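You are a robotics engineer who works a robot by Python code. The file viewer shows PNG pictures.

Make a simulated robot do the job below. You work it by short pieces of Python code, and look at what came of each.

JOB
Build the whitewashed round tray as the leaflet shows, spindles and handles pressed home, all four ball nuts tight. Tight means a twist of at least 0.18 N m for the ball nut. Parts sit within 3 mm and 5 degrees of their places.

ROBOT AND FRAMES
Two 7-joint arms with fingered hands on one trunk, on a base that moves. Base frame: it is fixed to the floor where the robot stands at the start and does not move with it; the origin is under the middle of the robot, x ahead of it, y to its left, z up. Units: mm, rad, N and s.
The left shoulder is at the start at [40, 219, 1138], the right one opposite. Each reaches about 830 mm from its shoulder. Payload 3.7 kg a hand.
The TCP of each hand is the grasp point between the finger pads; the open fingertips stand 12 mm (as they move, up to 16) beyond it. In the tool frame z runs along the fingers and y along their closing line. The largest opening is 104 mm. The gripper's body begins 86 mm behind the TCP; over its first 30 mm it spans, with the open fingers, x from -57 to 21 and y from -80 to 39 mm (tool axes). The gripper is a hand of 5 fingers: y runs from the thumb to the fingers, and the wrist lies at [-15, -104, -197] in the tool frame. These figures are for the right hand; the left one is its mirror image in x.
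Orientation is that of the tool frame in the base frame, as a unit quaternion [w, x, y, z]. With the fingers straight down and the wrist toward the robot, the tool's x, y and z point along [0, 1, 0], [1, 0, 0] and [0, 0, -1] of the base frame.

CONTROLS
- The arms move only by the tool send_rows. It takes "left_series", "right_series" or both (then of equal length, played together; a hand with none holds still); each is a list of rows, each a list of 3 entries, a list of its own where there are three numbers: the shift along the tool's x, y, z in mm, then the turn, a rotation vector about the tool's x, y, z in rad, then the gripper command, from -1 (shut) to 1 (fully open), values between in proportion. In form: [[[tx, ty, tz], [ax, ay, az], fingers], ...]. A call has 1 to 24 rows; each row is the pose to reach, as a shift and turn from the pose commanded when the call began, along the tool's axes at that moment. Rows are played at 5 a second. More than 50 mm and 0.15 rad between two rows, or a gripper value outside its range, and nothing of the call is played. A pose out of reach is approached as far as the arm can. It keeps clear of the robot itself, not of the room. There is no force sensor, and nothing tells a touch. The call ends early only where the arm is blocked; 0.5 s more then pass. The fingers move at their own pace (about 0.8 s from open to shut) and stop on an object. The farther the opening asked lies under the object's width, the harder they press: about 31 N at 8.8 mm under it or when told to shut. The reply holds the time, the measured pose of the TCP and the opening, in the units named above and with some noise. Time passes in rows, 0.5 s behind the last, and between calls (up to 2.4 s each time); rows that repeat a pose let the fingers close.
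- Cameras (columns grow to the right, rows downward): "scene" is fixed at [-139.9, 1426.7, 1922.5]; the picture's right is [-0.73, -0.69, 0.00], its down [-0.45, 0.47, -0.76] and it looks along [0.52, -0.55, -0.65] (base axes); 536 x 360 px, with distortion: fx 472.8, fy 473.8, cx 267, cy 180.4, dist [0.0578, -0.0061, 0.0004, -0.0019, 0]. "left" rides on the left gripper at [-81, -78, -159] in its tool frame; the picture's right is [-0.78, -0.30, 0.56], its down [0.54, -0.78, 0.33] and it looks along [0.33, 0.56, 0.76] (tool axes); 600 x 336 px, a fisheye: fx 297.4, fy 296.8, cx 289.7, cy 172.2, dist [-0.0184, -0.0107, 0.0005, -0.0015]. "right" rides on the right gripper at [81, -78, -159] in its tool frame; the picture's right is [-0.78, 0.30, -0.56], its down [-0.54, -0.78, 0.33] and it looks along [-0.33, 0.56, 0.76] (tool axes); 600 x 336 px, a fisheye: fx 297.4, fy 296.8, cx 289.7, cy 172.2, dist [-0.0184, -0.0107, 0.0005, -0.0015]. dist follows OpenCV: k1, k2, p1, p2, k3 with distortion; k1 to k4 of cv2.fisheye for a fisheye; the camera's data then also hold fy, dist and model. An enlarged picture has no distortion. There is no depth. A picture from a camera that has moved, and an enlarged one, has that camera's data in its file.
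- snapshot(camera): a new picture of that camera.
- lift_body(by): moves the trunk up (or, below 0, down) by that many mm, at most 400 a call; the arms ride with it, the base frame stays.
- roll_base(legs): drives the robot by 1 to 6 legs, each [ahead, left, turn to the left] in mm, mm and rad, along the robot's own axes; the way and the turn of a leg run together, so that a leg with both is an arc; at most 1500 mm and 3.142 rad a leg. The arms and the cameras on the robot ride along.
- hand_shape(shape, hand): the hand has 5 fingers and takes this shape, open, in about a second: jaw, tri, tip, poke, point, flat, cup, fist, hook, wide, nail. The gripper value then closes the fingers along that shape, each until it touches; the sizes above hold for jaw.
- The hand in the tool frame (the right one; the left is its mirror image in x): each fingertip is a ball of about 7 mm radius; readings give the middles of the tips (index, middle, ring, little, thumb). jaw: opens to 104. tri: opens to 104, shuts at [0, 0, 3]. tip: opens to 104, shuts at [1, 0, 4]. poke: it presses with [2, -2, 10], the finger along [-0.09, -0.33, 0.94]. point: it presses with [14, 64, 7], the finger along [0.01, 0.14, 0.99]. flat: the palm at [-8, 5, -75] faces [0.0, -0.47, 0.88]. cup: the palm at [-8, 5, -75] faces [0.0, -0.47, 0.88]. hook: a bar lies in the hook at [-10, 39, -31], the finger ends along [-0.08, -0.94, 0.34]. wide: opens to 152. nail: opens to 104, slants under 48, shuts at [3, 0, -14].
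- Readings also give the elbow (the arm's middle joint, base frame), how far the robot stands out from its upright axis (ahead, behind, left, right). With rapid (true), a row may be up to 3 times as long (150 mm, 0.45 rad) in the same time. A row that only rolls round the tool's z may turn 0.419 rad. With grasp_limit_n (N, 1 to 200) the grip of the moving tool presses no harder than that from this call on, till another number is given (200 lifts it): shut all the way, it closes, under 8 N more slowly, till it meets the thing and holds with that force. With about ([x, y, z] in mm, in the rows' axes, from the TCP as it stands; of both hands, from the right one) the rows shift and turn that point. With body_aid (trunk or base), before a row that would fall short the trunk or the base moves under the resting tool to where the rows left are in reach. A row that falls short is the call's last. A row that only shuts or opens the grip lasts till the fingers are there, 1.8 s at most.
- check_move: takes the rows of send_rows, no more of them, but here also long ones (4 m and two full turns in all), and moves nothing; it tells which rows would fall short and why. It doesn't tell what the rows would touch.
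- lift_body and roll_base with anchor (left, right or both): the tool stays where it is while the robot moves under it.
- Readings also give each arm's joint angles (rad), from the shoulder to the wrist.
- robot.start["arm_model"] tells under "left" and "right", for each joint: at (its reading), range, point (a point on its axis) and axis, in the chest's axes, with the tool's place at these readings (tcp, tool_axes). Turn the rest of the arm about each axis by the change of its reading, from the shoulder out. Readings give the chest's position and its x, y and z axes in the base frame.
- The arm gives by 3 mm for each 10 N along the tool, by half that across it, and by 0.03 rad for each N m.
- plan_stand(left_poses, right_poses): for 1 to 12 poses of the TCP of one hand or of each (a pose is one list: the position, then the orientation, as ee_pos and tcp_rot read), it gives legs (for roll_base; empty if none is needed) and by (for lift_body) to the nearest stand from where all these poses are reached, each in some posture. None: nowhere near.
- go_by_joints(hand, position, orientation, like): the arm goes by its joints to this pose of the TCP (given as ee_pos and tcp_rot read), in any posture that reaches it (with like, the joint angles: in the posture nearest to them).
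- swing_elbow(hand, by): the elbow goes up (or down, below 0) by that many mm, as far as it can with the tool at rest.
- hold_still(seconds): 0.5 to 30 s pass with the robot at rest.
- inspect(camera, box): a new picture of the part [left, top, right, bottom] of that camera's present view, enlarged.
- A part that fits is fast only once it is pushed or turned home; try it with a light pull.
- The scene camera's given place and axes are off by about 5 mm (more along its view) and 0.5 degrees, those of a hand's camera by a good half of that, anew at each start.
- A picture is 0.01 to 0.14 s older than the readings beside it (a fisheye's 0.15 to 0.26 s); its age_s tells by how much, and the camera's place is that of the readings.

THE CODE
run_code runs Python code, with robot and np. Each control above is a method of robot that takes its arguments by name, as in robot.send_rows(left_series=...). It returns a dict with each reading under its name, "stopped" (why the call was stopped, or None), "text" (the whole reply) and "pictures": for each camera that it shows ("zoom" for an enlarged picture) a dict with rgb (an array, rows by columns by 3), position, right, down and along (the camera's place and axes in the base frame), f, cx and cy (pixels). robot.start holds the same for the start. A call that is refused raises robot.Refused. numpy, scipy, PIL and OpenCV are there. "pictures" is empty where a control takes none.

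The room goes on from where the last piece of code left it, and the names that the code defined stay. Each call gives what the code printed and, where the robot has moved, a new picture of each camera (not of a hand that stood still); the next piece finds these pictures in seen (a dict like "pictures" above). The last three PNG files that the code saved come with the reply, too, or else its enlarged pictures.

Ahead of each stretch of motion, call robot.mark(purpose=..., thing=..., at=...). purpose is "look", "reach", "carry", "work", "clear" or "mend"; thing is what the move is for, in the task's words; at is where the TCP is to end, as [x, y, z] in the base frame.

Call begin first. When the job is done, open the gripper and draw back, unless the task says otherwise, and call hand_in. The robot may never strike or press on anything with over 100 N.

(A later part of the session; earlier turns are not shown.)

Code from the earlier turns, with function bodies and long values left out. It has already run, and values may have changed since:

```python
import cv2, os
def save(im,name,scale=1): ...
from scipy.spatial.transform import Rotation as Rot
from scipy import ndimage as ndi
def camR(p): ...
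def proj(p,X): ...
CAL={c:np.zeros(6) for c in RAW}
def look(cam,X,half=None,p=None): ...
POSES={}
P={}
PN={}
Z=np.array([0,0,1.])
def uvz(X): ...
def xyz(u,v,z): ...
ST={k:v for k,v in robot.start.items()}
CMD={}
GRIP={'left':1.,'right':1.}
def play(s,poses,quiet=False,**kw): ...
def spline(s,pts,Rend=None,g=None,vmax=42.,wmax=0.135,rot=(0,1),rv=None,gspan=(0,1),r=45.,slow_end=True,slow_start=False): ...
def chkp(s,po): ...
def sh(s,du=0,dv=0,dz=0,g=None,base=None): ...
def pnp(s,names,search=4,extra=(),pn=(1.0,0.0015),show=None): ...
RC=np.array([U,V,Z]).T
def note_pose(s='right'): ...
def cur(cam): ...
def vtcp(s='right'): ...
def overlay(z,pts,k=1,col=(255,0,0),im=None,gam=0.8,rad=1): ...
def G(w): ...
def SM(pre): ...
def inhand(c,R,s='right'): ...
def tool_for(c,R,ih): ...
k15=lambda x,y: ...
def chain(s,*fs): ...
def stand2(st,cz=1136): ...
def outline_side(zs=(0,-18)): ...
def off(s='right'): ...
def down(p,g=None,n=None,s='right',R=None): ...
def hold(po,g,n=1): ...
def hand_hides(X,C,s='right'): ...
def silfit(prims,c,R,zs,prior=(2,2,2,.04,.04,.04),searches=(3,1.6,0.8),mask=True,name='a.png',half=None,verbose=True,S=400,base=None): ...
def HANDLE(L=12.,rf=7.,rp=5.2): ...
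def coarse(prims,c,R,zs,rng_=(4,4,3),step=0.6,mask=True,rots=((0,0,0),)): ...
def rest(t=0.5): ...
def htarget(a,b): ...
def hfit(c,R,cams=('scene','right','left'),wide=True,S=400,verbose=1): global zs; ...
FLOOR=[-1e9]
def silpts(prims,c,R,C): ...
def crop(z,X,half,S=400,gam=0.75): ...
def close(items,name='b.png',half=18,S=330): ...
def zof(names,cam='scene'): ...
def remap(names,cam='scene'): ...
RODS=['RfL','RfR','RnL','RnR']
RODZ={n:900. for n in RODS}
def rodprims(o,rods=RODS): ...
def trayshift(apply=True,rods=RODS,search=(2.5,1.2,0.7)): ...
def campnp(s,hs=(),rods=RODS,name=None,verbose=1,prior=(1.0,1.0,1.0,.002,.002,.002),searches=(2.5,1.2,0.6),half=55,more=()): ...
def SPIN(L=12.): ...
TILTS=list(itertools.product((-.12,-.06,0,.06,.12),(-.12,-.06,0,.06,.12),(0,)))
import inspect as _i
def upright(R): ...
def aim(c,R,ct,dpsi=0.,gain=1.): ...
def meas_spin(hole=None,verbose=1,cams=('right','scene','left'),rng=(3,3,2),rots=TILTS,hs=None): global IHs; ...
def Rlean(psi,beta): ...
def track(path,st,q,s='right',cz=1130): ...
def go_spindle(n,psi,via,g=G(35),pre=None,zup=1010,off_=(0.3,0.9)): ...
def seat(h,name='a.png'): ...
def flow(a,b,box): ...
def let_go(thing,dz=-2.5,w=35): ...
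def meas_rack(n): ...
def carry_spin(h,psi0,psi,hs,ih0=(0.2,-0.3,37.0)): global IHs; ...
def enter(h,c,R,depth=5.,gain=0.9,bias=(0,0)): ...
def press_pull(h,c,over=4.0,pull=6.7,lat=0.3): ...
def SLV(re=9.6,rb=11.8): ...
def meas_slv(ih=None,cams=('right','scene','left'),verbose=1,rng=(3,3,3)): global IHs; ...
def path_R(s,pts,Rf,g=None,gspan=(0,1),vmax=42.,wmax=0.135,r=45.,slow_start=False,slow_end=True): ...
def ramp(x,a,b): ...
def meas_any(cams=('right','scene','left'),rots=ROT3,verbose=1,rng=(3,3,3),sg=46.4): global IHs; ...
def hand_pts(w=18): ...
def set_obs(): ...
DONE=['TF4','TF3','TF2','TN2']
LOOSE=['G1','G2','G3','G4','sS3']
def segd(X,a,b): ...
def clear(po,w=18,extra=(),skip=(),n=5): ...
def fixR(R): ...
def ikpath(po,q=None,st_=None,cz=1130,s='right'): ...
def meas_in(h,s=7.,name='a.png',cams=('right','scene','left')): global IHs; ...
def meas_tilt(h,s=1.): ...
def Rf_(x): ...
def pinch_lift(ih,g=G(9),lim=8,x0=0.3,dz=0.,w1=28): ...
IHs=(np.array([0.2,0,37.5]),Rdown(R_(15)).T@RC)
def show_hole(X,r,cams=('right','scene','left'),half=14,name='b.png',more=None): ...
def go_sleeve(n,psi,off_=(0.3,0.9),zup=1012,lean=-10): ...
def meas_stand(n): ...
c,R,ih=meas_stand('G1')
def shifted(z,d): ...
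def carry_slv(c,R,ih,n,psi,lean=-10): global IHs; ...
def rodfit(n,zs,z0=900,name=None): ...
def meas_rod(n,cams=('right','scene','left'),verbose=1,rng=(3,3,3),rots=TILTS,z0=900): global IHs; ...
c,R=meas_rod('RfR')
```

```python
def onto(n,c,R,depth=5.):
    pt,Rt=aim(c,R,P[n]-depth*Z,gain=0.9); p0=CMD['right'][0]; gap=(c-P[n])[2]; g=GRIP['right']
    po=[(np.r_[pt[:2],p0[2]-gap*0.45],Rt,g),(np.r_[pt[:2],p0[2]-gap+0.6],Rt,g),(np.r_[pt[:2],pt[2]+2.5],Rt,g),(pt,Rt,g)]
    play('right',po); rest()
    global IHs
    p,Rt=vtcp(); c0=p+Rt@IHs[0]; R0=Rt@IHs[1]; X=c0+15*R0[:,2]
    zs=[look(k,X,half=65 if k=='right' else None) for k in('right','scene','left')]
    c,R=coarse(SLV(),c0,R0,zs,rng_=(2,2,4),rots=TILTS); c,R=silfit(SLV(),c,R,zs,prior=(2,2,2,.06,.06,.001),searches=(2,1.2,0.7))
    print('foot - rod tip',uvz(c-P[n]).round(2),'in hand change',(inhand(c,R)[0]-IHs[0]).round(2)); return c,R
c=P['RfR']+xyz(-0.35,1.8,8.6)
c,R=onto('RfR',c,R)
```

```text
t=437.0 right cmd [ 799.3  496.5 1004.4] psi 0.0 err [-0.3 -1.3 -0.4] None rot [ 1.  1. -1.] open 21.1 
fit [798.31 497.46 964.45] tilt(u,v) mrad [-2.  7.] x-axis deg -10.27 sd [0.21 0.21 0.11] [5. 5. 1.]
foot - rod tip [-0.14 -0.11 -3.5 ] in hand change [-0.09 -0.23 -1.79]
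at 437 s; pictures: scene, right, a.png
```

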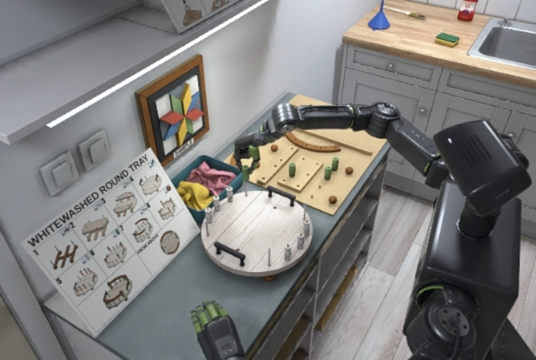

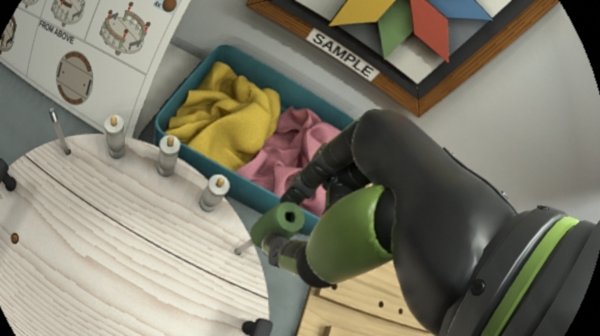

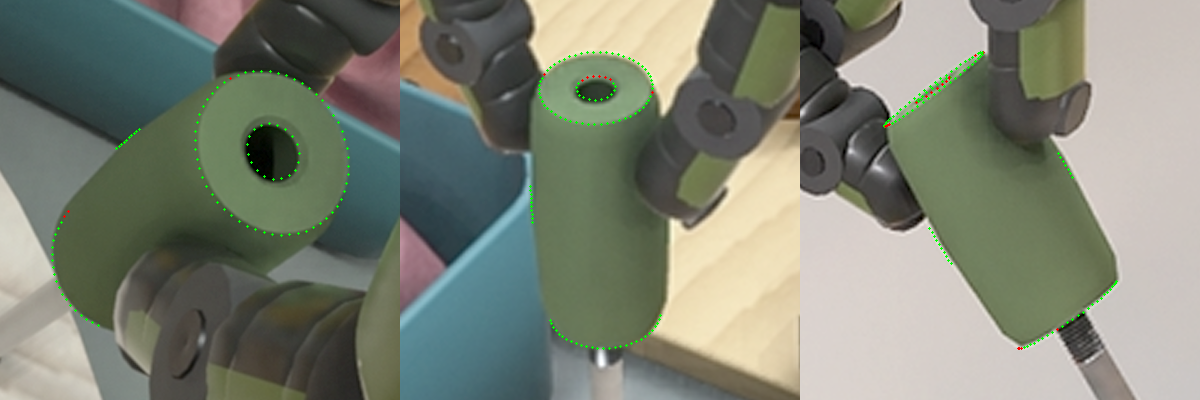

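```python
def slide(n,zfoot,end=897.3):
    D=zfoot-end; play('right',[sh('right',dz=-D*f) for f in(0.12,0.33,0.6,0.83,0.95,1.0)]); rest()
    X=np.r_[P[n][:2],935]; close([('scene',X),('left',X),('right',X)],half=50,S=400)
slide('RfR',963.6)
```

```text
t=438.9 right cmd [799.3 496.5 938.1] psi 0.0 err [ 0.1  0.4 -0. ] None rot [ 1.  1. -1.] open 21.1
at 439 s; pictures: scene, right, b.png
```

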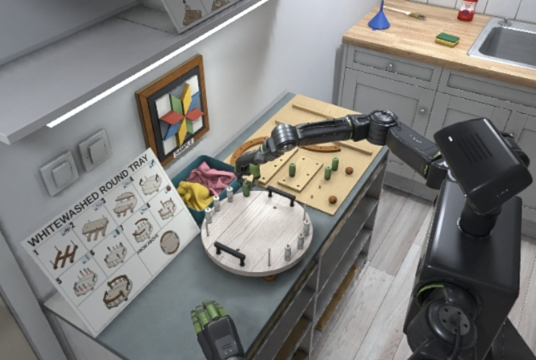

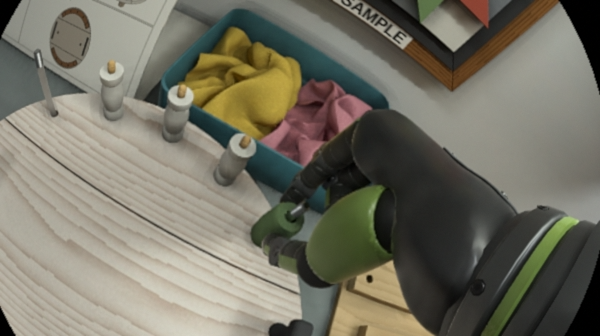

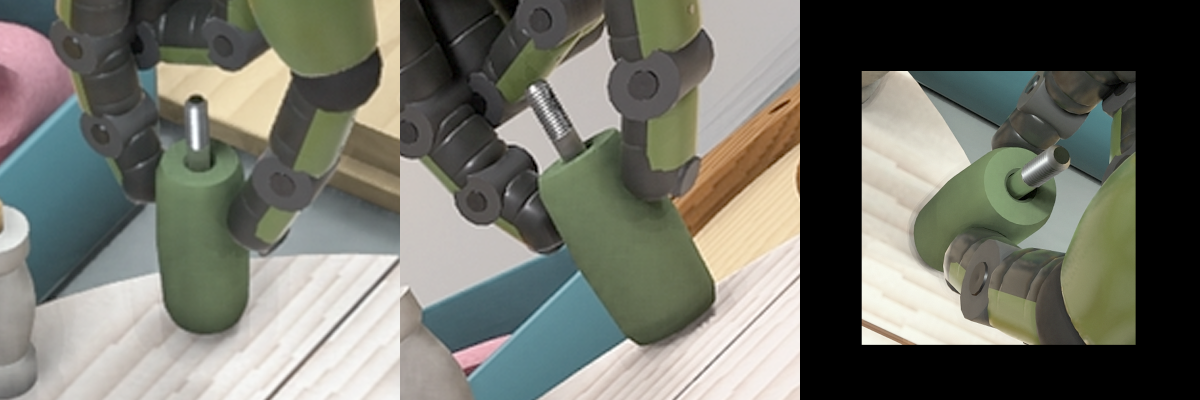

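```python
def let_go(thing,dz=-2.5,w=35,w0=14):
    robot.mark(purpose='clear',thing=thing,at=[float(x) for x in CMD['right'][0]+60*Z])
    play('right',[sh('right',dz=dz,g=G((w+w0)/2)),sh('right',dz=dz,g=G(w))],quiet=True)
let_go('sleeve',dz=-1,w=38,w0=22)
LOOSE.remove('G1'); set_obs()
go_sleeve('G2',10,off_=(0.3,0.4),zup=1005)
c,R,ih=meas_stand('G2')
```

```text
closest: [((19, 0), ('thumb', 'RfR')), ((20, 0), ('index', 'RfR'))]
11 rows: every row is in reach
t=444.2 right cmd [742.1 300.2 905.3] psi 10.0 err [-0.3 -0.9 -2.7] None rot [ 6. -1.  1.] open 38.8 
fit [740.22 301.12 863.36] tilt(u,v) mrad [-6.  0.] x-axis deg 0.00 sd [0.24 0.18 0.11] [4. 7. 1.]
in hand [ 1.82 -1.28  1.49] tips [[-0.5, 25.7, 4.0], [0.4, -27.0, 3.3]]
at 445 s; pictures: scene, right, a.png
```

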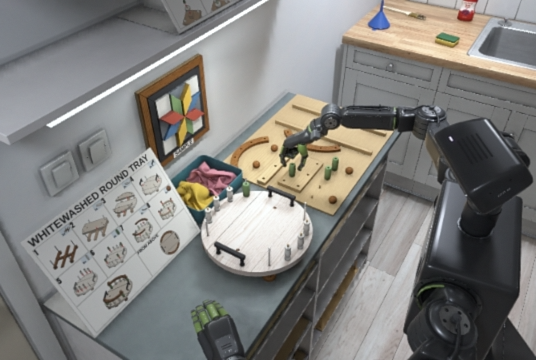

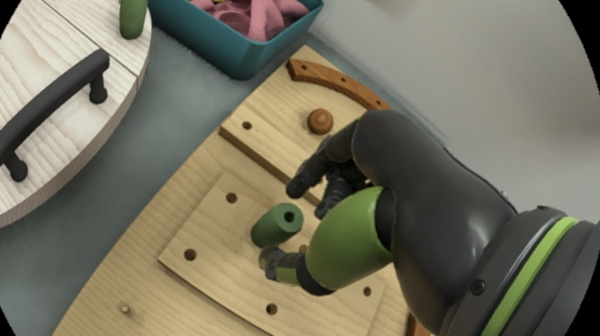

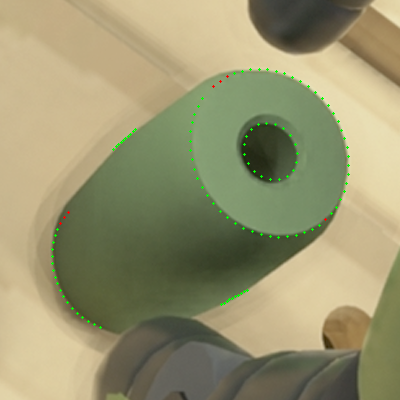

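```python
pnp('right',['G2','A1','A2'])
c,R,ih=meas_stand('G2')
c,R=carry_slv(c,R,ih,'RnR',20)
```

```text
right pnp n=3 maxres 0.9 tcp [742.9 298.9 903.3] minus cmd [ 0.9 -1.3 -1.9] [ 5.5 -0.8  1.6]
fit [741.51 300.62 863.37] tilt(u,v) mrad [-1. -0.] x-axis deg -0.00 sd [0.22 0.18 0.1 ] [4. 5. 1.]
in hand [ 1.51 -1.11  2.26] tips [[-0.5, 25.7, 4.0], [0.4, -27.0, 3.3]]
t=446.6 right cmd [741.3 301.4 905.3] psi 10.0 err [ 0.3 -1.1 -1.4] None rot [ 6. -1.  1.] open 20.1 
tips [[1.1, 15.9, 4.3], [0.0, -16.2, 3.3]]
closest: [((3, 8), ('sleeve', 'RnR')), ((36, 8), ('thumb', 'RnR')), ((37, 8), ('index', 'RnR'))]
12 rows: every row is in reach
t=449.5 right cmd [ 591.1  499.5 1016. ] psi 20.0 err [-1.3 -0.  -0.6] None rot [ 4. -1.  1.] open 20.1 
view shifts [[7.55, -1.33, -0.0], [0.05, -0.08, -0.0], [0.13, -0.02, -0.26]]
fit [589.46 502.16 977.37] tilt(u,v) mrad [ 5. -8.] x-axis deg 9.86 sd [0.26 0.43 0.11] [10.  7.  1.]
   right {'tf': (45, -0.11), 'hole': (16, 0.02), 'belly': (10, -0.29), 'bb': (9, -0.08)}
   scene {'tf': (53, -0.07), 'hole': (19, -0.14), 'belly': (13, -0.18), 'bb': (28, -0.21)}
   left {'tf': (57, -0.26), 'hole': (19, -0.17), 'belly': (17, -0.07), 'bb': (28, -0.11)}
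foot - rod tip [-0.63  3.37  9.37] grip in hand [1.84 0.51 1.66] open 20.2
scene+left only [-0.92  3.96  9.45]
at 450 s; pictures: scene, right, c.png, a.png
```

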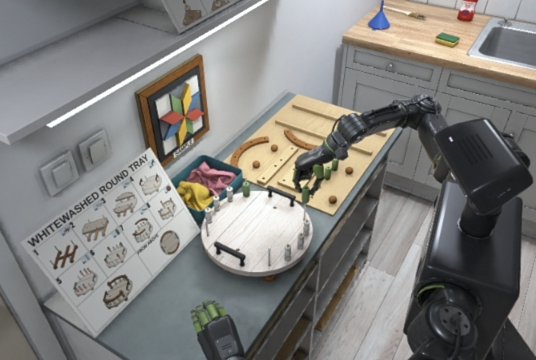

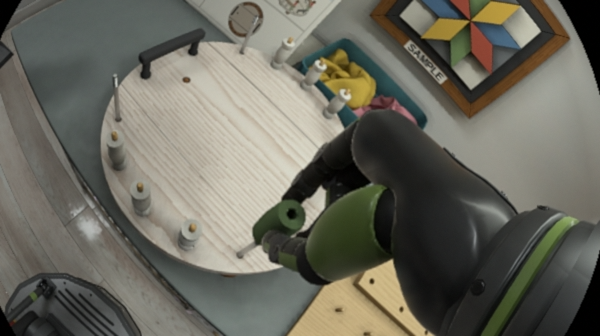

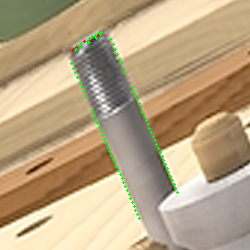

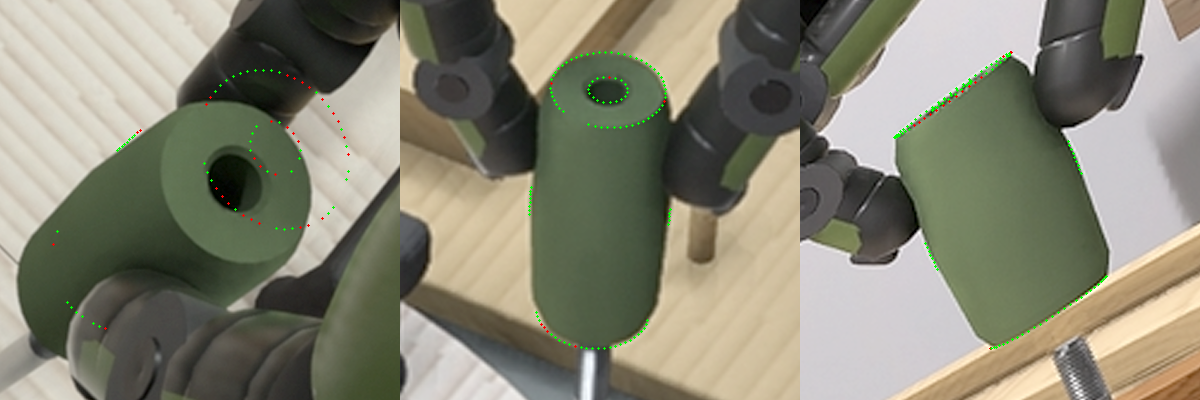

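```python
def map_spindles(names=None,pr=True):
    FLOOR[0]=890
    for h in names or DONE:
        c0=np.r_[P['p'+h][:2],895.55]; z=look('scene',c0+28*Z)
        if hand_hides((c0+50*Z)[None],z['position'])[0]: continue
        prs=[q for q in SPIN() if q[0] in('tp','tf','head','base','bb')]
        c,R=coarse(prs,c0,RC,[z],rng_=(2.4,2.4,0),step=0.3)
        c,R=silfit(prs,c,RC,[z],prior=(2,2,0.01,1e-3,1e-3,1e-4),searches=(1.2,0.7),name=None,verbose=0)
        if pr: print(h,uvz(c)[:2].round(2),'moved',uvz(c-c0)[:2].round(2),end='; ')
        P['p'+h]=c+50*Z; P[h]=c.copy()
    FLOOR[0]=-1e9; print()
def world_prims(o,rods=RODS,sp=None,slv=()):
    prims=rodprims(o,rods)
    for h in (DONE if sp is None else sp):
        q=uvz(P['p'+h]-o); prims+=[('tp','cyl',q[0],q[1],2.75,q[2]+1,q[2]+7.5),('tf','top',q[0],q[1],9.0,q[2]),('head','cyl',q[0],q[1],9.0,q[2]-6.5,q[2]-0.7)]
    return prims
def campnp2(s,prims_f,Xs,half=60,name='c.png',prior=(1.0,1.0,1.0,.002,.002,.002),searches=(2.5,1.2,0.6)):
    pid=note_pose(s); PN.pop(pid,None); p=cur(s); o=p['position']; prims=prims_f(o); zs=[]; FLOOR[0]=-1e9
    for X in Xs:
        if hand_hides(X[None],o)[0] or any(np.all(np.abs(proj(z,X)-np.array(z['rgb'].shape[1::-1])/2)<0.3*min(z['rgb'].shape[:2])) for z in zs): continue
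        z=look(s,X,half=half)
        if z is not None: zs.append(z)
    c,R=coarse(prims,o,RC,zs,rng_=(2.4,2.4,2.4),step=0.6)
    c,R=silfit(prims,c,RC,zs,prior=prior,searches=searches[1:],mask=True,name=None,verbose=0,base=(o,RC))
    dR=R@RC.T; Rc=dR.T@camR(p); oc=o-dR.T@(c-o); o0,R0=POSES[pid]
    PN[pid]=np.r_[R0.T@(oc-o0),Rot.from_matrix(R0.T@Rc).as_rotvec()]-CAL[s]
    pt,Rt=vtcp(s); print(s,'views',len(zs),'cam corr',uvz(oc-o).round(2),'tcp',uvz(pt).round(2),'minus cmd',uvz(pt-CMD[s][0]).round(2),(uvz(Rot.from_matrix(Rt@CMD[s][1].T).as_rotvec())*1000).round(1))
    if name:
        ims=[]
        for z in zs[:4]:
            m=silpts(prims,c,R,z['position'])[0]@R.T+c; m=m[~hand_hides(m,z['position'])]; ims.append(cv2.resize(overlay(z,m,rad=1),(330,330),interpolation=cv2.INTER_AREA))
        save(np.hstack(ims),name)
def fixcam(s,name='c.png'):
    campnp2(s,world_prims,[P['p'+h] for h in DONE]+[P[n]-10*Z for n in RODS],name=name)
RODZ['RfR']=947
for n in('RnR','RnL','RfL'): RODZ[n]=905
map_spindles()
fixcam('right'); fixcam('left',name='b.png')
def meas_slv(n,verbose=1,rng=(3,3,3),cams=('right','scene','left')):
    global IHs
    p,Rt=vtcp(); c0=p+Rt@IHs[0]; R0=Rt@IHs[1]; X=c0+15*R0[:,2]; FLOOR[0]=-1e9
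    zs=[z for z in (look(k,X,half=65 if k=='right' else None) for k in cams) if z is not None]
    c,R=coarse(SLV(),c0,R0,zs,rng_=rng,rots=TILTS)
    c,R=silfit(SLV(),c,R,zs,prior=(2,2,2,.06,.06,.001),verbose=verbose,searches=(2,1.2,0.7)); IHs=inhand(c,R)
    print('foot - rod tip',uvz(c-P[n]).round(2),'grip in hand',inhand(c+38*R[:,2],R)[0].round(2),'open',ST['right_opening']); return c,R
c,R=meas_slv('RnR',2)
```

```text
TF4 [829.68 542.83] moved [-1.16  1.08]; TF3 [840.51 597.12] moved [-0.84  0.78]; TF2 [830.39 651.45] moved [ 0.24 -0.32]; TN2 [560.11 544.56] moved [-0.28  0.78]; TN4 [560.65 653.11] moved [-0.39  0.7 ]; TN3 [549.89 598.88] moved [-0.29  0.6 ]; 
code99:9: RuntimeWarning: divide by zero encountered in scalar divide
  s=z['f']/((c-z['position'])@z['along']); g=np.log(ndi.gaussian_filter(z['rgb'].astype(float),(max(0.8,0.4*s),)*2+(0,))+12); gy,gx=np.gradient(g.astype(np.float32),axis=(0,1)); pre.append((z,m,n,s,gx,gy))
Traceback (most recent call last):
  File "code192", line 39, in <module>
    fixcam('right'); fixcam('left',name='b.png')
    ~~~~~~^^^^^^^^^
  File "code192", line 35, in fixcam
    campnp2(s,world_prims,[P['p'+h] for h in DONE]+[P[n]-10*Z for n in RODS],name=name)
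    ~~~~~~~^^^^^^^^^^^^^^^^^^^^^^^^^^^^^^^^^^^^^^^^^^^^^^^^^^^^^^^^^^^^^^^^^^^^^^^^^^^^
  File "code192", line 24, in campnp2
    c,R=coarse(prims,o,RC,zs,rng_=(2.4,2.4,2.4),step=0.6)
        ~~~~~~^^^^^^^^^^^^^^^^^^^^^^^^^^^^^^^^^^^^^^^^^^^
  File "code99", line 9, in coarse
    s=z['f']/((c-z['position'])@z['along']); g=np.log(ndi.gaussian_filter(z['rgb'].astype(float),(max(0.8,0.4*s),)*2+(0,))+12); gy,gx=np.gradient(g.astype(np.float32),axis=(0,1)); pre.append((z,m,n,s,gx,gy))
                                                      ~~~~~~~~~~~~~~~~~~~^^^^^^^^^^^^^^^^^^^^^^^^^^^^^^^^^^^^^^^^^^^^^^^^^
OverflowError: cannot convert float infinity to integer
at 450 s; pictures: 2020_zoom.png, 2021_zoom.png, 2022_zoom.png
```

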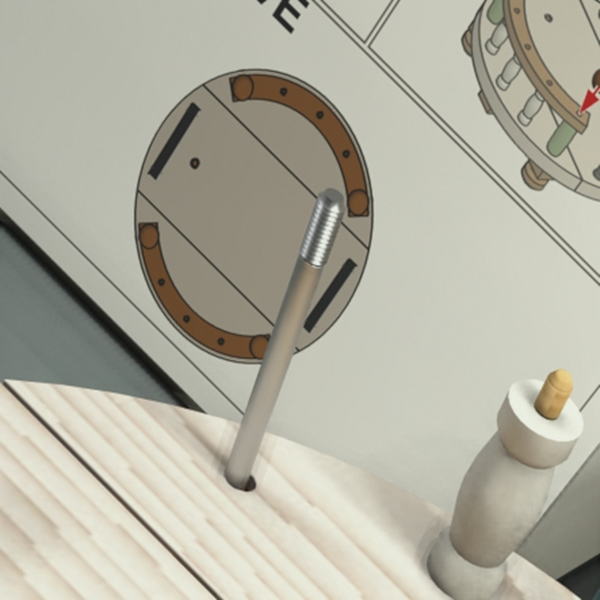

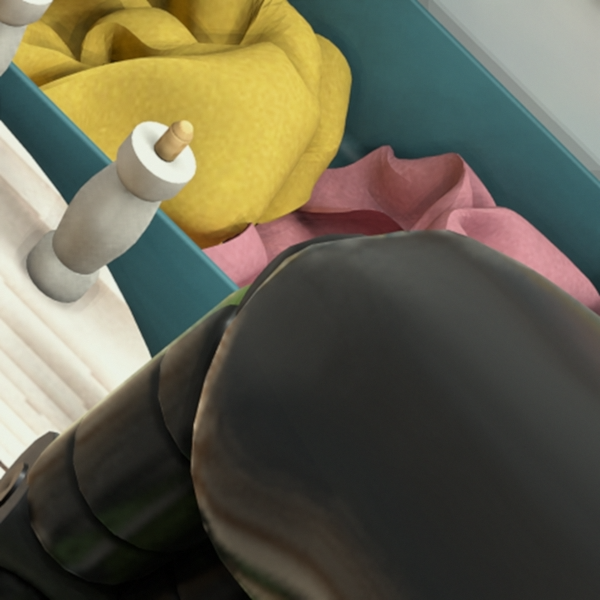

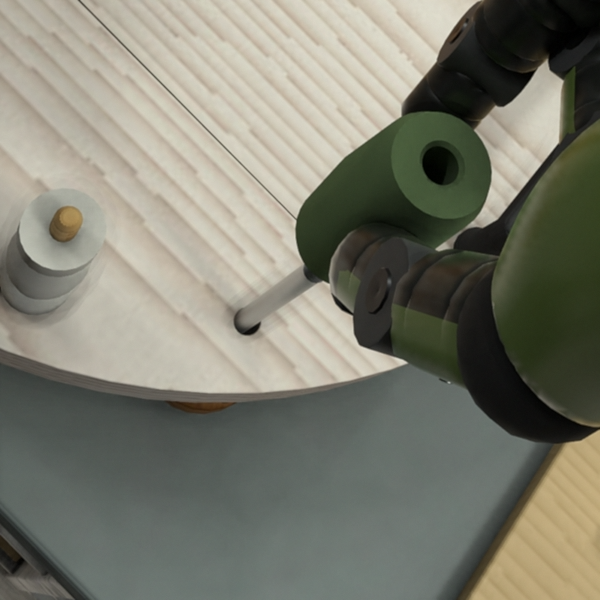

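```python
def cam_coarse(prims,o,zs,rg=2.4,step=0.6):
    offs=np.array(np.meshgrid(*[np.arange(-rg,rg+.01,step)]*3,indexing='ij')).reshape(3,-1).T@RC.T; tot=np.zeros(len(offs))
    for z in zs:
        m,n,tag=silpts(prims,o,RC,z['position']); X=m@RC.T+o; N=n@RC.T; u0=proj(z,X); H,W=z['rgb'].shape[:2]
        ok=(~hand_hides(X,z['position']))&(u0.min(1)>20)&(u0[:,0]<W-20)&(u0[:,1]<H-20)&((X-z['position'])@z['along']>20); X,N,u0=X[ok][::2],N[ok][::2],u0[ok][::2]
        if len(X)<4: continue
        s=z['f']/np.median((X-z['position'])@z['along']); g=np.log(ndi.gaussian_filter(z['rgb'].astype(float),(max(0.8,0.4*s),)*2+(0,))+12); gy,gx=np.gradient(g.astype(np.float32),axis=(0,1))
        n2=proj(z,X+0.1*N)-u0; n2/=np.linalg.norm(n2,axis=1)[:,None]; uv=np.round(proj(z,X[None]+offs[:,None])).astype(int); u_,v_=np.clip(uv[...,0],0,W-1),np.clip(uv[...,1],0,H-1)
        tot+=np.minimum(np.linalg.norm(gx[v_,u_]*n2[None,:,0:1]+gy[v_,u_]*n2[None,:,1:2],axis=2)*s,0.8).sum(1)
    tot*=np.exp(-(offs**2).sum(1)/2/9.**2); return o+offs[tot.argmax()]
src=_i.getsource(campnp2).replace("c,R=coarse(prims,o,RC,zs,rng_=(2.4,2.4,2.4),step=0.6)","c=cam_coarse(prims,o,zs)"); exec(src,globals())
fixcam('right'); fixcam('left',name='b.png')
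def meas_slv(n,verbose=1,rng=(3,3,3),cams=('right','scene','left')):
    global IHs
    p,Rt=vtcp(); c0=p+Rt@IHs[0]; R0=Rt@IHs[1]; X=c0+15*R0[:,2]; FLOOR[0]=-1e9
    zs=[z for z in (look(k,X,half=65 if k=='right' else None) for k in cams) if z is not None]
    c,R=coarse(SLV(),c0,R0,zs,rng_=rng,rots=TILTS)
    c,R=silfit(SLV(),c,R,zs,prior=(2,2,2,.06,.06,.001),verbose=verbose,searches=(2,1.2,0.7)); IHs=inhand(c,R)
    print('foot - rod tip',uvz(c-P[n]).round(2),'grip in hand',inhand(c+38*R[:,2],R)[0].round(2),'open',ST['right_opening']); return c,R
c,R=meas_slv('RnR',2)
```

```text
right views 7 cam corr [-0.54  0.28 -0.15] tcp [ 589.19  499.75 1016.47] minus cmd [-1.89  0.23  0.52] [ 4.   1.  -0.5]
left views 6 cam corr [0.12 0.41 0.1 ] tcp [548.42 978.21 993.08] minus cmd [-0.61 -0.91  0.18] [ 0.5 -0.9 -2.2]
fit [589.61 501.48 977.15] tilt(u,v) mrad [ 6. -3.] x-axis deg 9.88 sd [0.18 0.27 0.11] [6. 5. 1.]
   right {'tf': (57, -0.06), 'hole': (19, 0.05), 'belly': (10, -0.18), 'bb': (19, 0.02)}
   scene {'tf': (52, -0.06), 'hole': (19, -0.15), 'belly': (11, -0.09), 'bb': (28, -0.21)}
   left {'tf': (57, -0.19), 'hole': (19, -0.31), 'belly': (17, -0.06), 'bb': (28, -0.11)}
foot - rod tip [-0.48  2.69  9.15] grip in hand [1.05 1.15 1.54] open 20.2
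at 450 s; pictures: c.png, b.png, a.png
```

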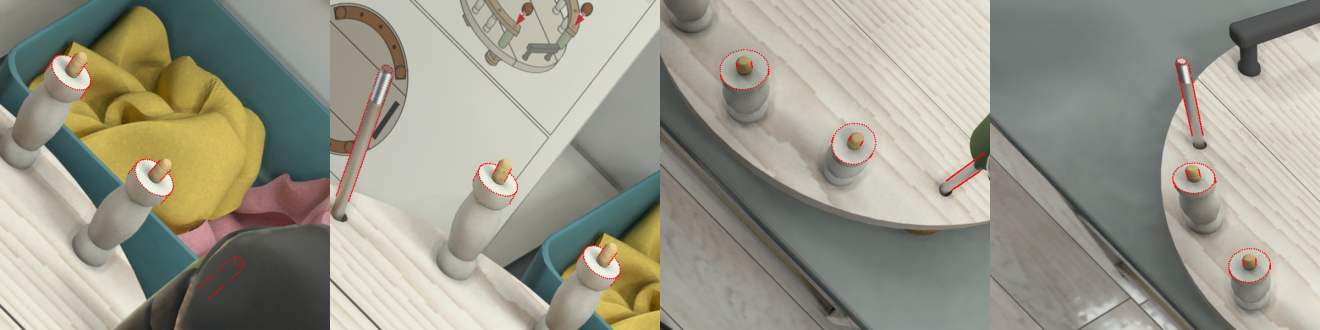

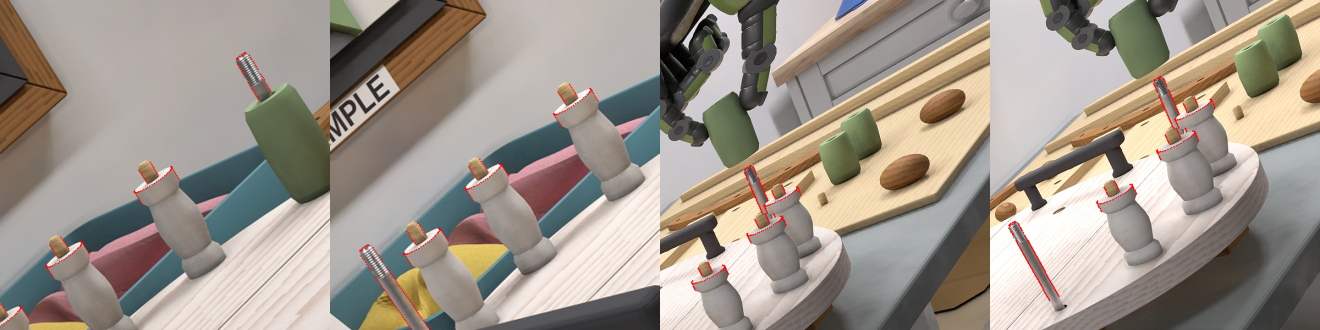

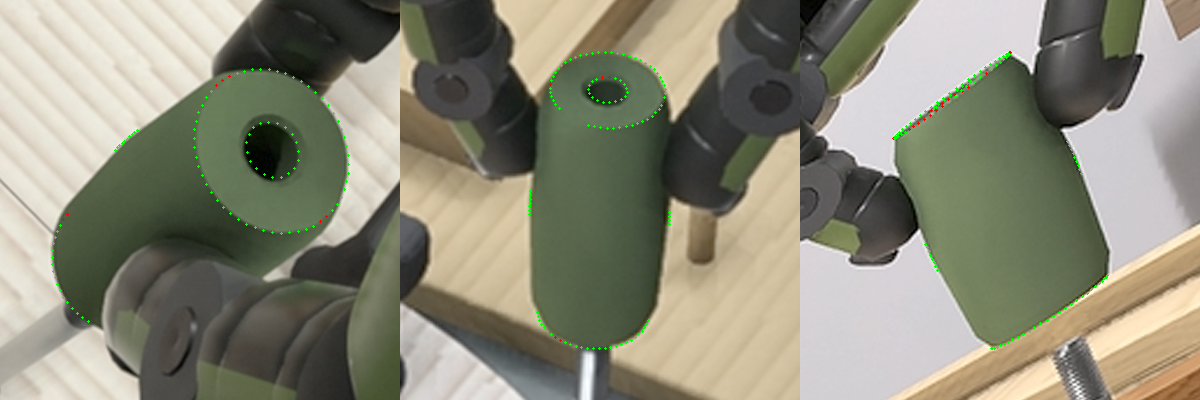

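```python
def onto(n,c,R,depth=5.):
    pt,Rt=aim(c,R,P[n]-depth*Z,gain=0.9); p0=CMD['right'][0]; gap=(c-P[n])[2]; g=GRIP['right']
    po=[(np.r_[pt[:2],p0[2]-gap*0.45],Rt,g),(np.r_[pt[:2],p0[2]-gap+0.6],Rt,g),(np.r_[pt[:2],pt[2]+2.5],Rt,g),(pt,Rt,g)]
    play('right',po); rest(); fixcam('right',None); fixcam('left',None)
    return meas_slv(n,rng=(2,2,4))
c,R=onto('RnR',c,R)
```

```text
t=451.0 right cmd [ 591.4  496.9 1001.8] psi 20.0 err [-1.9 -1.3 -2.2] None rot [-2.  1. -1.] open 20.3 
right views 7 cam corr [0.31 0.11 1.7 ] tcp [ 590.34  496.71 1002.04] minus cmd [-1.02 -0.23  0.22] [-2.   2.7 -0.3]
left views 6 cam corr [0.2  0.5  0.07] tcp [548.45 978.11 993.02] minus cmd [-0.58 -1.    0.12] [ 0.4 -0.9 -2.2]
fit [590.87 498.49 962.57] tilt(u,v) mrad [ 1. -5.] x-axis deg 9.89 sd [0.18 0.24 0.11] [6. 5. 1.]
foot - rod tip [ 0.78 -0.3  -5.43] grip in hand [1.06 1.08 1.68] open 20.3
at 452 s; pictures: scene, right, a.png
```

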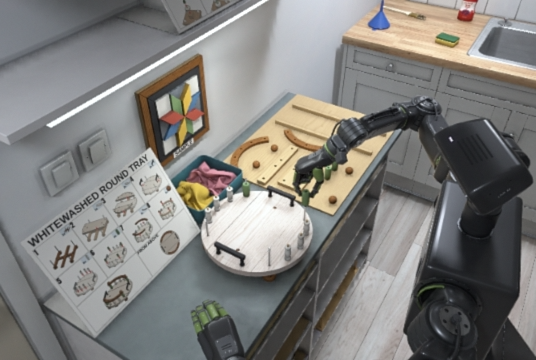

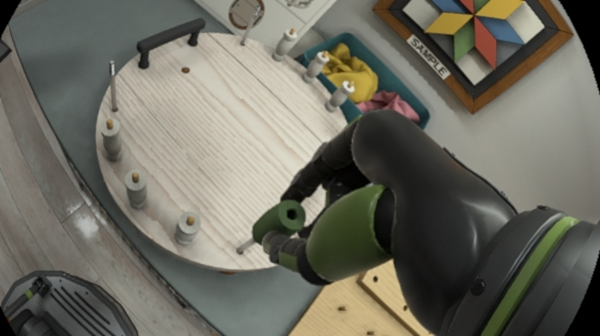

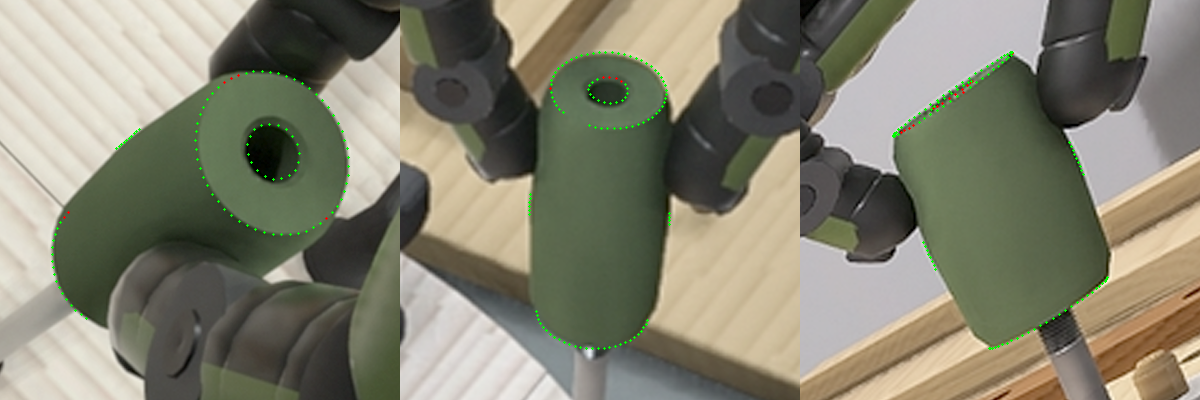

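```python
def slide(n,c,end=897.2):
    D=c[2]-end; d=np.r_[(P[n]-c)[:2],0]*0.5; p0,R0=CMD['right']
    play('right',[(p0+d-D*f*Z,R0,GRIP['right']) for f in(0.12,0.33,0.6,0.83,0.95,1.0)]); rest()
    c,R=meas_slv(n,rng=(2,2,4),cams=('right','scene')); assert c[2]<901
    X=np.r_[P[n][:2],935]; close([('scene',X),('left',X)],half=50,S=350); RODZ[n]=947
slide('RnR',c)
let_go('sleeve',dz=-1,w=38,w0=22)
LOOSE.remove('G2'); set_obs()
go_sleeve('G3',10,off_=(0.3,0.4),zup=1005)
pnp('right',['G3','A1','A2','G4'])
c,R,ih=meas_stand('G3')
```

```text
t=453.1 right cmd [591.  497.1 936.5] psi 20.0 err [-1.7 -0.1 -1.3] None rot [-1.  2.  1.] open 20.3 
fit [589.38 498.84 896.82] tilt(u,v) mrad [3. 4.] x-axis deg 9.87 sd [0.23 0.29 0.35] [7. 5. 1.]
foot - rod tip [ -0.71   0.05 -71.19] grip in hand [1.11 0.93 1.06] open 20.3
closest: [((18, 0), ('thumb', 'RnR')), ((19, 0), ('index', 'RnR')), ((20, 10), ('little', 'G4')), ((22, 10), ('ring', 'G4')), ((29, 10), ('thumb', 'counter'))]
13 rows: every row is in reach
t=458.6 right cmd [637.4 236.  891.1] psi 10.0 err [-1.1 -2.2 -0.8] None rot [ 3. -1.  6.] open 38.4 
right pnp n=3 maxres 0.3 tcp [636.5 234.7 889.8] minus cmd [-0.8 -1.3 -1.3] [ 3.9 -1.8  5. ]
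fit [636.77 236.45 849.21] tilt(u,v) mrad [-0. -1.] x-axis deg -0.00 sd [0.2  0.19 0.1 ] [5. 4. 1.]
in hand [1.17 0.55 2.88] tips [[0.2, 25.5, 4.8], [1.1, -26.8, 2.3]]
at 459 s; pictures: scene, right, b.png, a.png
```

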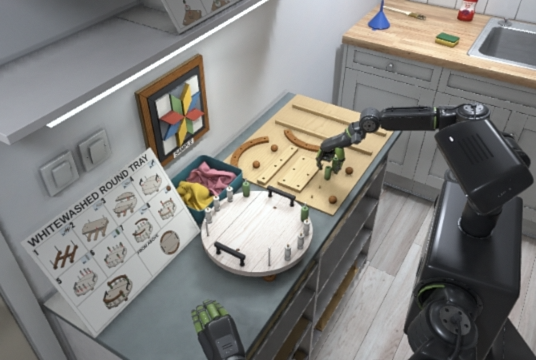

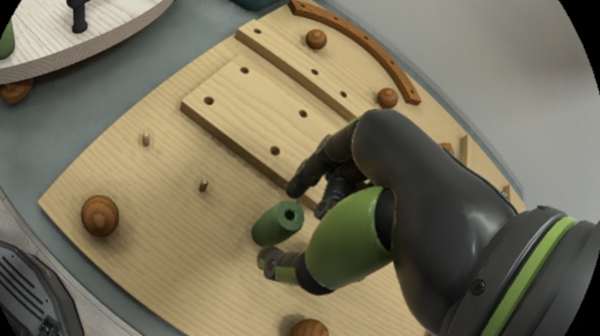

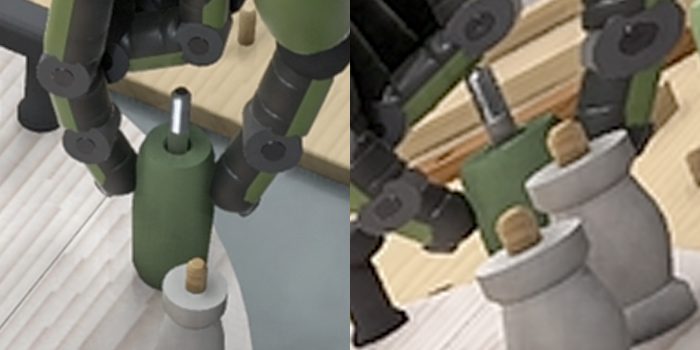

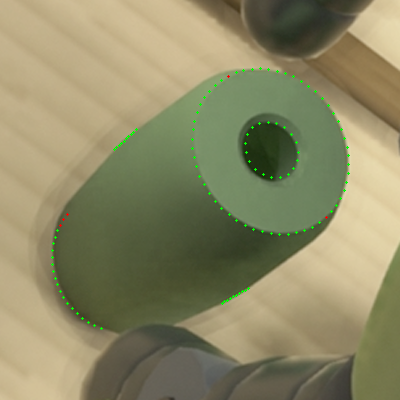

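```python
def carry_slv(c,R,ih,n,psi,lean=-10):
    global IHs
    p,Rc=CMD['right']; d=Rc@np.array([ih[0]-0.3,ih[1]*0.8+0.3,0]); d[2]=0; p1=p+d; pv,Rv=vtcp(); IHs=(Rv.T@(c-pv-d),Rv.T@R)
    play('right',[(p1,Rc,G(31)),(p1,Rc,G(15)),(p1,Rc,G(15))],grasp_limit_n=8); F=np.array(ST['right_fingertips'])[[0,4]]; print('tips',F.tolist())
    assert 30<F[0,1]-F[1,1]<39
    Rp=Rlean(psi,lean); pt=P[n]+7*Z-Rp@IHs[0]+xyz(0.4,-0.5,0); robot.mark(purpose='carry',thing='sleeve',at=[float(x) for x in pt-78*Z])
    mid=p1+(pt-p1)*0.4; mid[2]=1034
    po=chain('right',[sh('right',dz=d) for d in(5,13,25)],lambda s:spline(s,[np.r_[p1[:2],990],mid,np.r_[pt[:2],1040],pt],Rend=Rp,r=45,rot=(0.2,0.7)))
    clear(po[3:],w=22,extra=[(IHs[0]+s*IHs[1][:,2],10,'sleeve') for s in(8,25)],skip=LOOSE,n=3); assert chkp('right',po); play('right',po); rest()
    fixcam('right',None); fixcam('left',None)
    return meas_slv(n,verbose=2)
c,R=carry_slv(c,R,ih,'RfL',0)
```

```text
t=461.0 right cmd [637.9 237.  891.1] psi 10.0 err [-0.3 -0.8 -0.3] None rot [ 4. -3.  6.] open 21.2 
tips [[0.4, 16.2, 3.6], [-0.4, -15.7, 2.0]]
closest: [((2, 14), ('sleeve', 'RfL')), ((35, 14), ('thumb', 'RfL')), ((37, 14), ('index', 'RfL'))]
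18 rows: every row is in reach
t=465.7 right cmd [ 800.3  697.8 1015.6] psi 0.0 err [-0.7 -0.2 -0.4] None rot [ 3. -3.  1.] open 21.2 
right views 2 cam corr [-2.34  0.15  3.87] tcp [ 797.48  698.75 1019.49] minus cmd [-2.82  0.95  3.86] [ 0.8 -1.5  3.8]
left views 6 cam corr [ 0.41 -0.16  0.5 ] tcp [548.64 978.76 992.72] minus cmd [-0.38 -0.36 -0.18] [-0.  -0.8 -2.3]
fit [799.02 698.02 975.81] tilt(u,v) mrad [23.  3.] x-axis deg -10.08 sd [0.21 0.19 0.11] [5. 5. 1.]
   right {'tf': (50, 0.15), 'hole': (19, 0.14), 'belly': (10, 0.0), 'bb': (21, 0.06)}
   scene {'tf': (48, -0.13), 'hole': (19, 0.04), 'belly': (10, -0.0), 'bb': (28, -0.24)}
   left {'tf': (37, -0.19), 'hole': (19, 0.06), 'belly': (18, -0.03), 'bb': (28, 0.04)}
foot - rod tip [-0.6  -0.94  7.81] grip in hand [-1.59  2.39  5.5 ] open 21.2
at 466 s; pictures: scene, right, a.png
```

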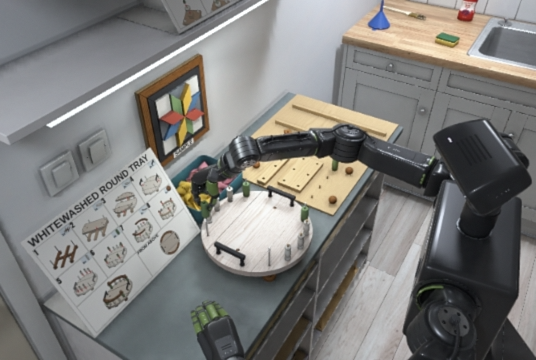

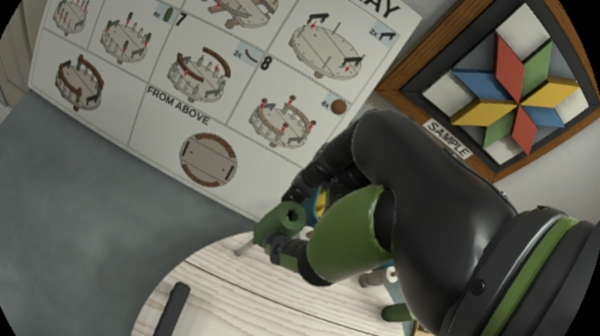

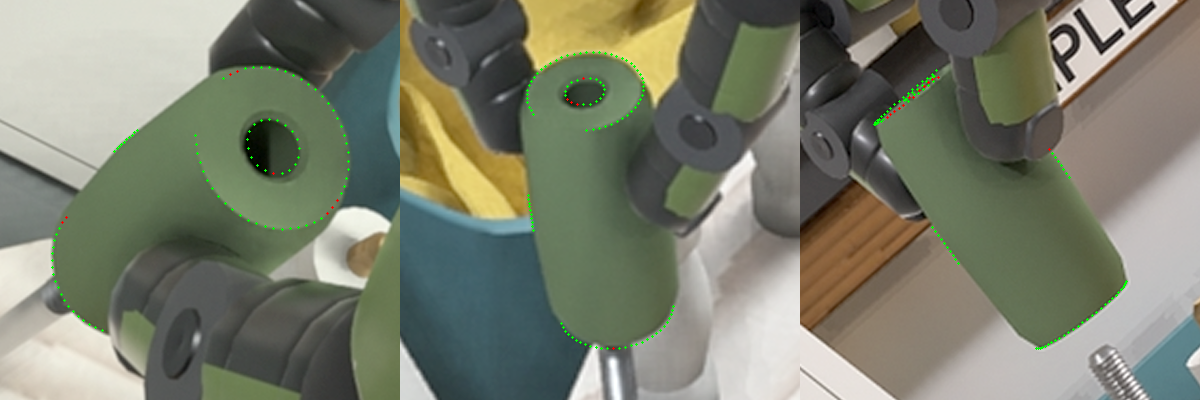

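```python
c1=c.copy(); PN.pop(note_pose('right'),None); IHs=inhand(c,R)
c2,R2=meas_slv('RfL'); c3,R3=meas_slv('RfL',cams=('scene','left'))
```

```text
fit [799.35 697.76 975.67] tilt(u,v) mrad [19. 18.] x-axis deg -10.09 sd [0.25 0.22 0.12] [6. 6. 1.]
foot - rod tip [-0.27 -1.21  7.66] grip in hand [-0.13  0.46  1.99] open 21.2
fit [799.48 697.5  975.61] tilt(u,v) mrad [15. 17.] x-axis deg -10.09 sd [0.36 0.31 0.13] [9. 8. 1.]
foot - rod tip [-0.14 -1.46  7.61] grip in hand [-0.42  0.45  1.99] open 21.2
at 466 s; pictures: a.png
```

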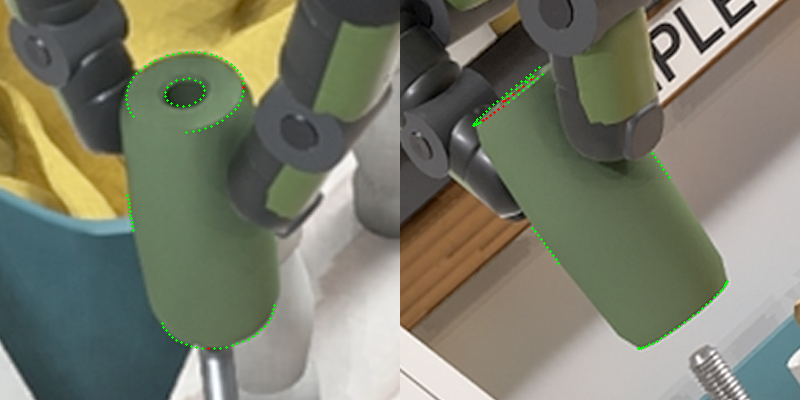

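```python
def onto(n,c,R,depth=5.,fr=True):
    pt,Rt=aim(c,R,P[n]-depth*Z,gain=0.9); p0=CMD['right'][0]; gap=(c-P[n])[2]; g=GRIP['right']
    po=[(np.r_[pt[:2],p0[2]-gap*0.45],Rt,g),(np.r_[pt[:2],p0[2]-gap+0.6],Rt,g),(np.r_[pt[:2],pt[2]+2.5],Rt,g),(pt,Rt,g)]
    play('right',po); rest()
    if fr: fixcam('right',None)
    fixcam('left',None)
    return meas_slv(n,rng=(2,2,4))
c,R=onto('RfL',c2,R2,fr=False)
```

```text
t=467.3 right cmd [ 799.9  698.4 1003. ] psi -0.0 err [-1.6 -1.   0.7] None rot [3. 1. 1.] open 21.2 
left views 6 cam corr [ 0.39 -0.16  0.53] tcp [548.61 978.71 992.75] minus cmd [-0.42 -0.4  -0.15] [ 0.  -0.8 -2.3]
fit [799.65 698.31 963.72] tilt(u,v) mrad [-1. -5.] x-axis deg -9.95 sd [0.19 0.2  0.12] [6. 5. 1.]
foot - rod tip [ 0.03 -0.65 -4.28] grip in hand [0.15 0.78 2.23] open 21.2
at 468 s; pictures: scene, right, a.png
```

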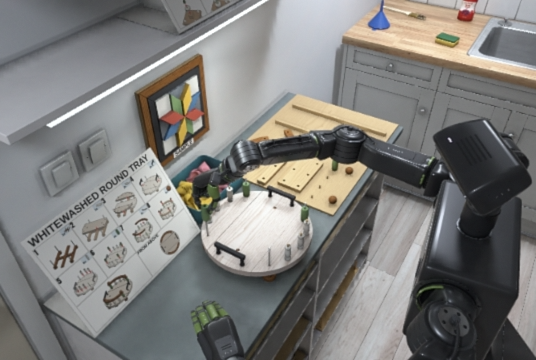

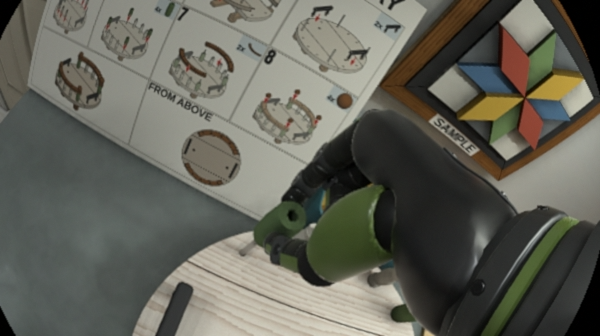

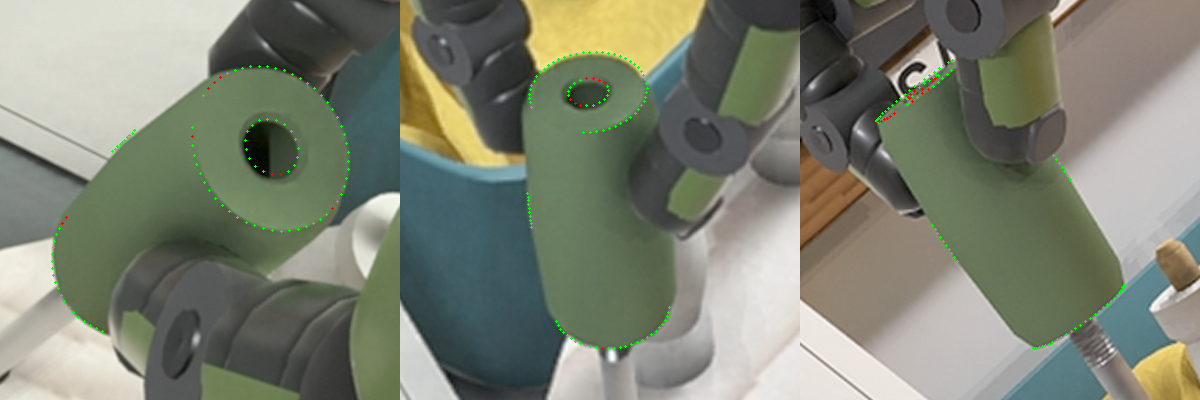

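```python
slide('RfL',c)
let_go('sleeve',dz=-1,w=38,w0=22)
LOOSE.remove('G3'); set_obs()
go_sleeve('G4',10,off_=(0.3,1.0),zup=1010)
pnp('right',['G4','A1','A2'])
c,R,ih=meas_stand('G4')
```

```text
t=469.3 right cmd [799.9 698.7 936.5] psi -0.0 err [-0.5 -0.7  0.4] None rot [2. 2. 4.] open 21.3 
fit [799.95 698.97 897.8 ] tilt(u,v) mrad [-4. 15.] x-axis deg -9.97 sd [0.32 0.26 0.49] [7. 6. 1.]
foot - rod tip [  0.33   0.01 -70.21] grip in hand [ 0.51 -0.07  1.41] open 21.3
closest: [((19, 0), ('index', 'RfL')), ((19, 0), ('thumb', 'RfL')), ((29, 17), ('thumb', 'counter')), ((30, 17), ('index', 'counter')), ((38, 5), ('index', 'RfR'))]
20 rows: every row is in reach
t=476.2 right cmd [637.1 178.6 891.1] psi 10.0 err [ 1.4 -2.  -1.6] None rot [ 3. -3. -2.] open 39.5 
right pnp n=1 maxres 0.0 tcp [637.7 177.2 889. ] minus cmd [ 0.6 -1.4 -2.1] [ 2.5 -3.3 -0.5]
fit [636.64 178.48 849.21] tilt(u,v) mrad [-2. -1.] x-axis deg -0.00 sd [0.24 0.19 0.1 ] [5. 6. 1.]
in hand [ 1.13 -0.87  2.03] tips [[0.4, 26.2, 4.2], [0.3, -27.3, 3.4]]
at 477 s; pictures: scene, right, b.png, a.png
```

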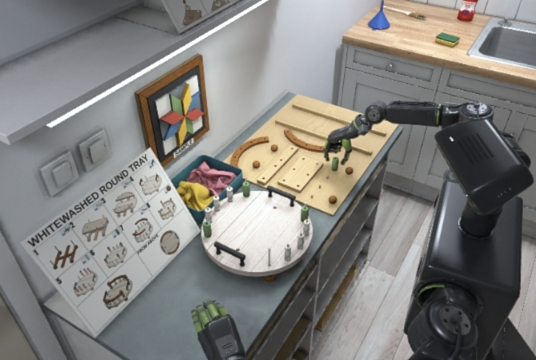

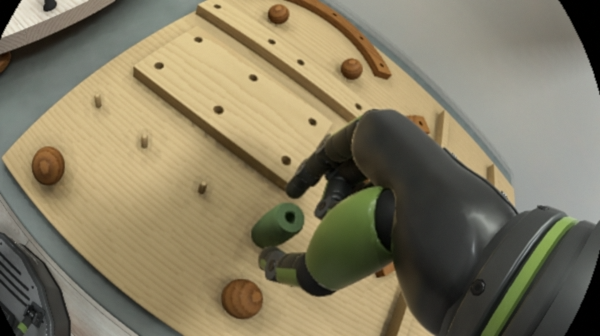

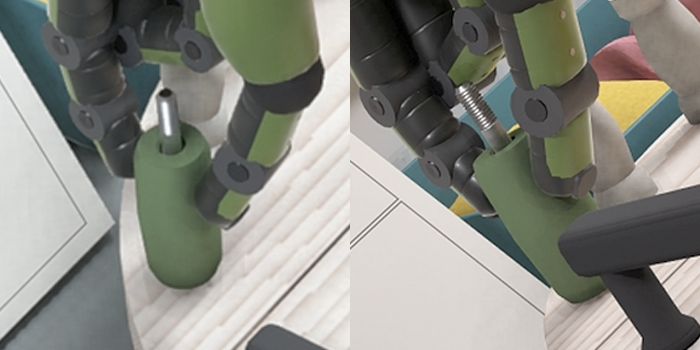

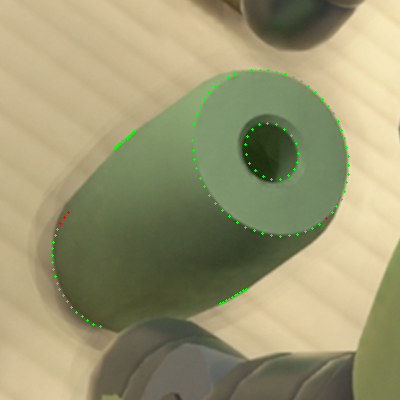

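```python
c,R=carry_slv(c,R,ih,'RnL',20)
c1,R1=c.copy(),R.copy()
c3,R3=meas_slv('RnL',cams=('scene','left'))
```

```text
t=479.0 right cmd [636.6 179.3 891.1] psi 10.0 err [ 0.9 -1.3 -1.4] None rot [ 3. -3. -2.] open 21.0 
tips [[0.5, 15.6, 4.1], [0.5, -16.6, 2.8]]
closest: [((2, 15), ('sleeve', 'RnL')), ((32, 9), ('sleeve', 'RnR')), ((35, 15), ('thumb', 'RnL'))]
19 rows: every row is in reach
t=484.0 right cmd [ 592.4  699.3 1014.8] psi 20.0 err [-1.4 -1.9 -0.1] None rot [5. 0. 3.] open 21.1 
right views 3 cam corr [ 0.44 -0.31  0.65] tcp [ 591.19  697.26 1015.5 ] minus cmd [-1.24 -2.07  0.67] [5.  1.5 1.5]
left views 6 cam corr [-0.16 -0.23 -0.32] tcp [548.59 978.76 992.89] minus cmd [-0.44 -0.36 -0.01] [ 0.3 -0.8 -2.3]
fit [591.16 697.09 976.39] tilt(u,v) mrad [28. 18.] x-axis deg 10.14 sd [0.18 0.23 0.1 ] [6. 5. 1.]
   right {'tf': (57, -0.1), 'hole': (19, 0.04), 'belly': (10, -0.12), 'bb': (20, 0.0)}
   scene {'tf': (53, -0.1), 'hole': (19, 0.1), 'belly': (7, -0.16), 'bb': (28, -0.2)}
   left {'tf': (57, -0.18), 'hole': (19, 0.32), 'belly': (18, -0.0), 'bb': (28, -0.11)}
foot - rod tip [-0.09 -3.07  8.36] grip in hand [-0.06  1.14  1.13] open 21.1
fit [591.04 697.03 976.47] tilt(u,v) mrad [26. 27.] x-axis deg 10.13 sd [0.28 0.33 0.13] [9. 7. 1.]
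foot - rod tip [-0.21 -3.13  8.44] grip in hand [0.27 1.06 1.12] open 21.1
at 485 s; pictures: scene, right, a.png
```

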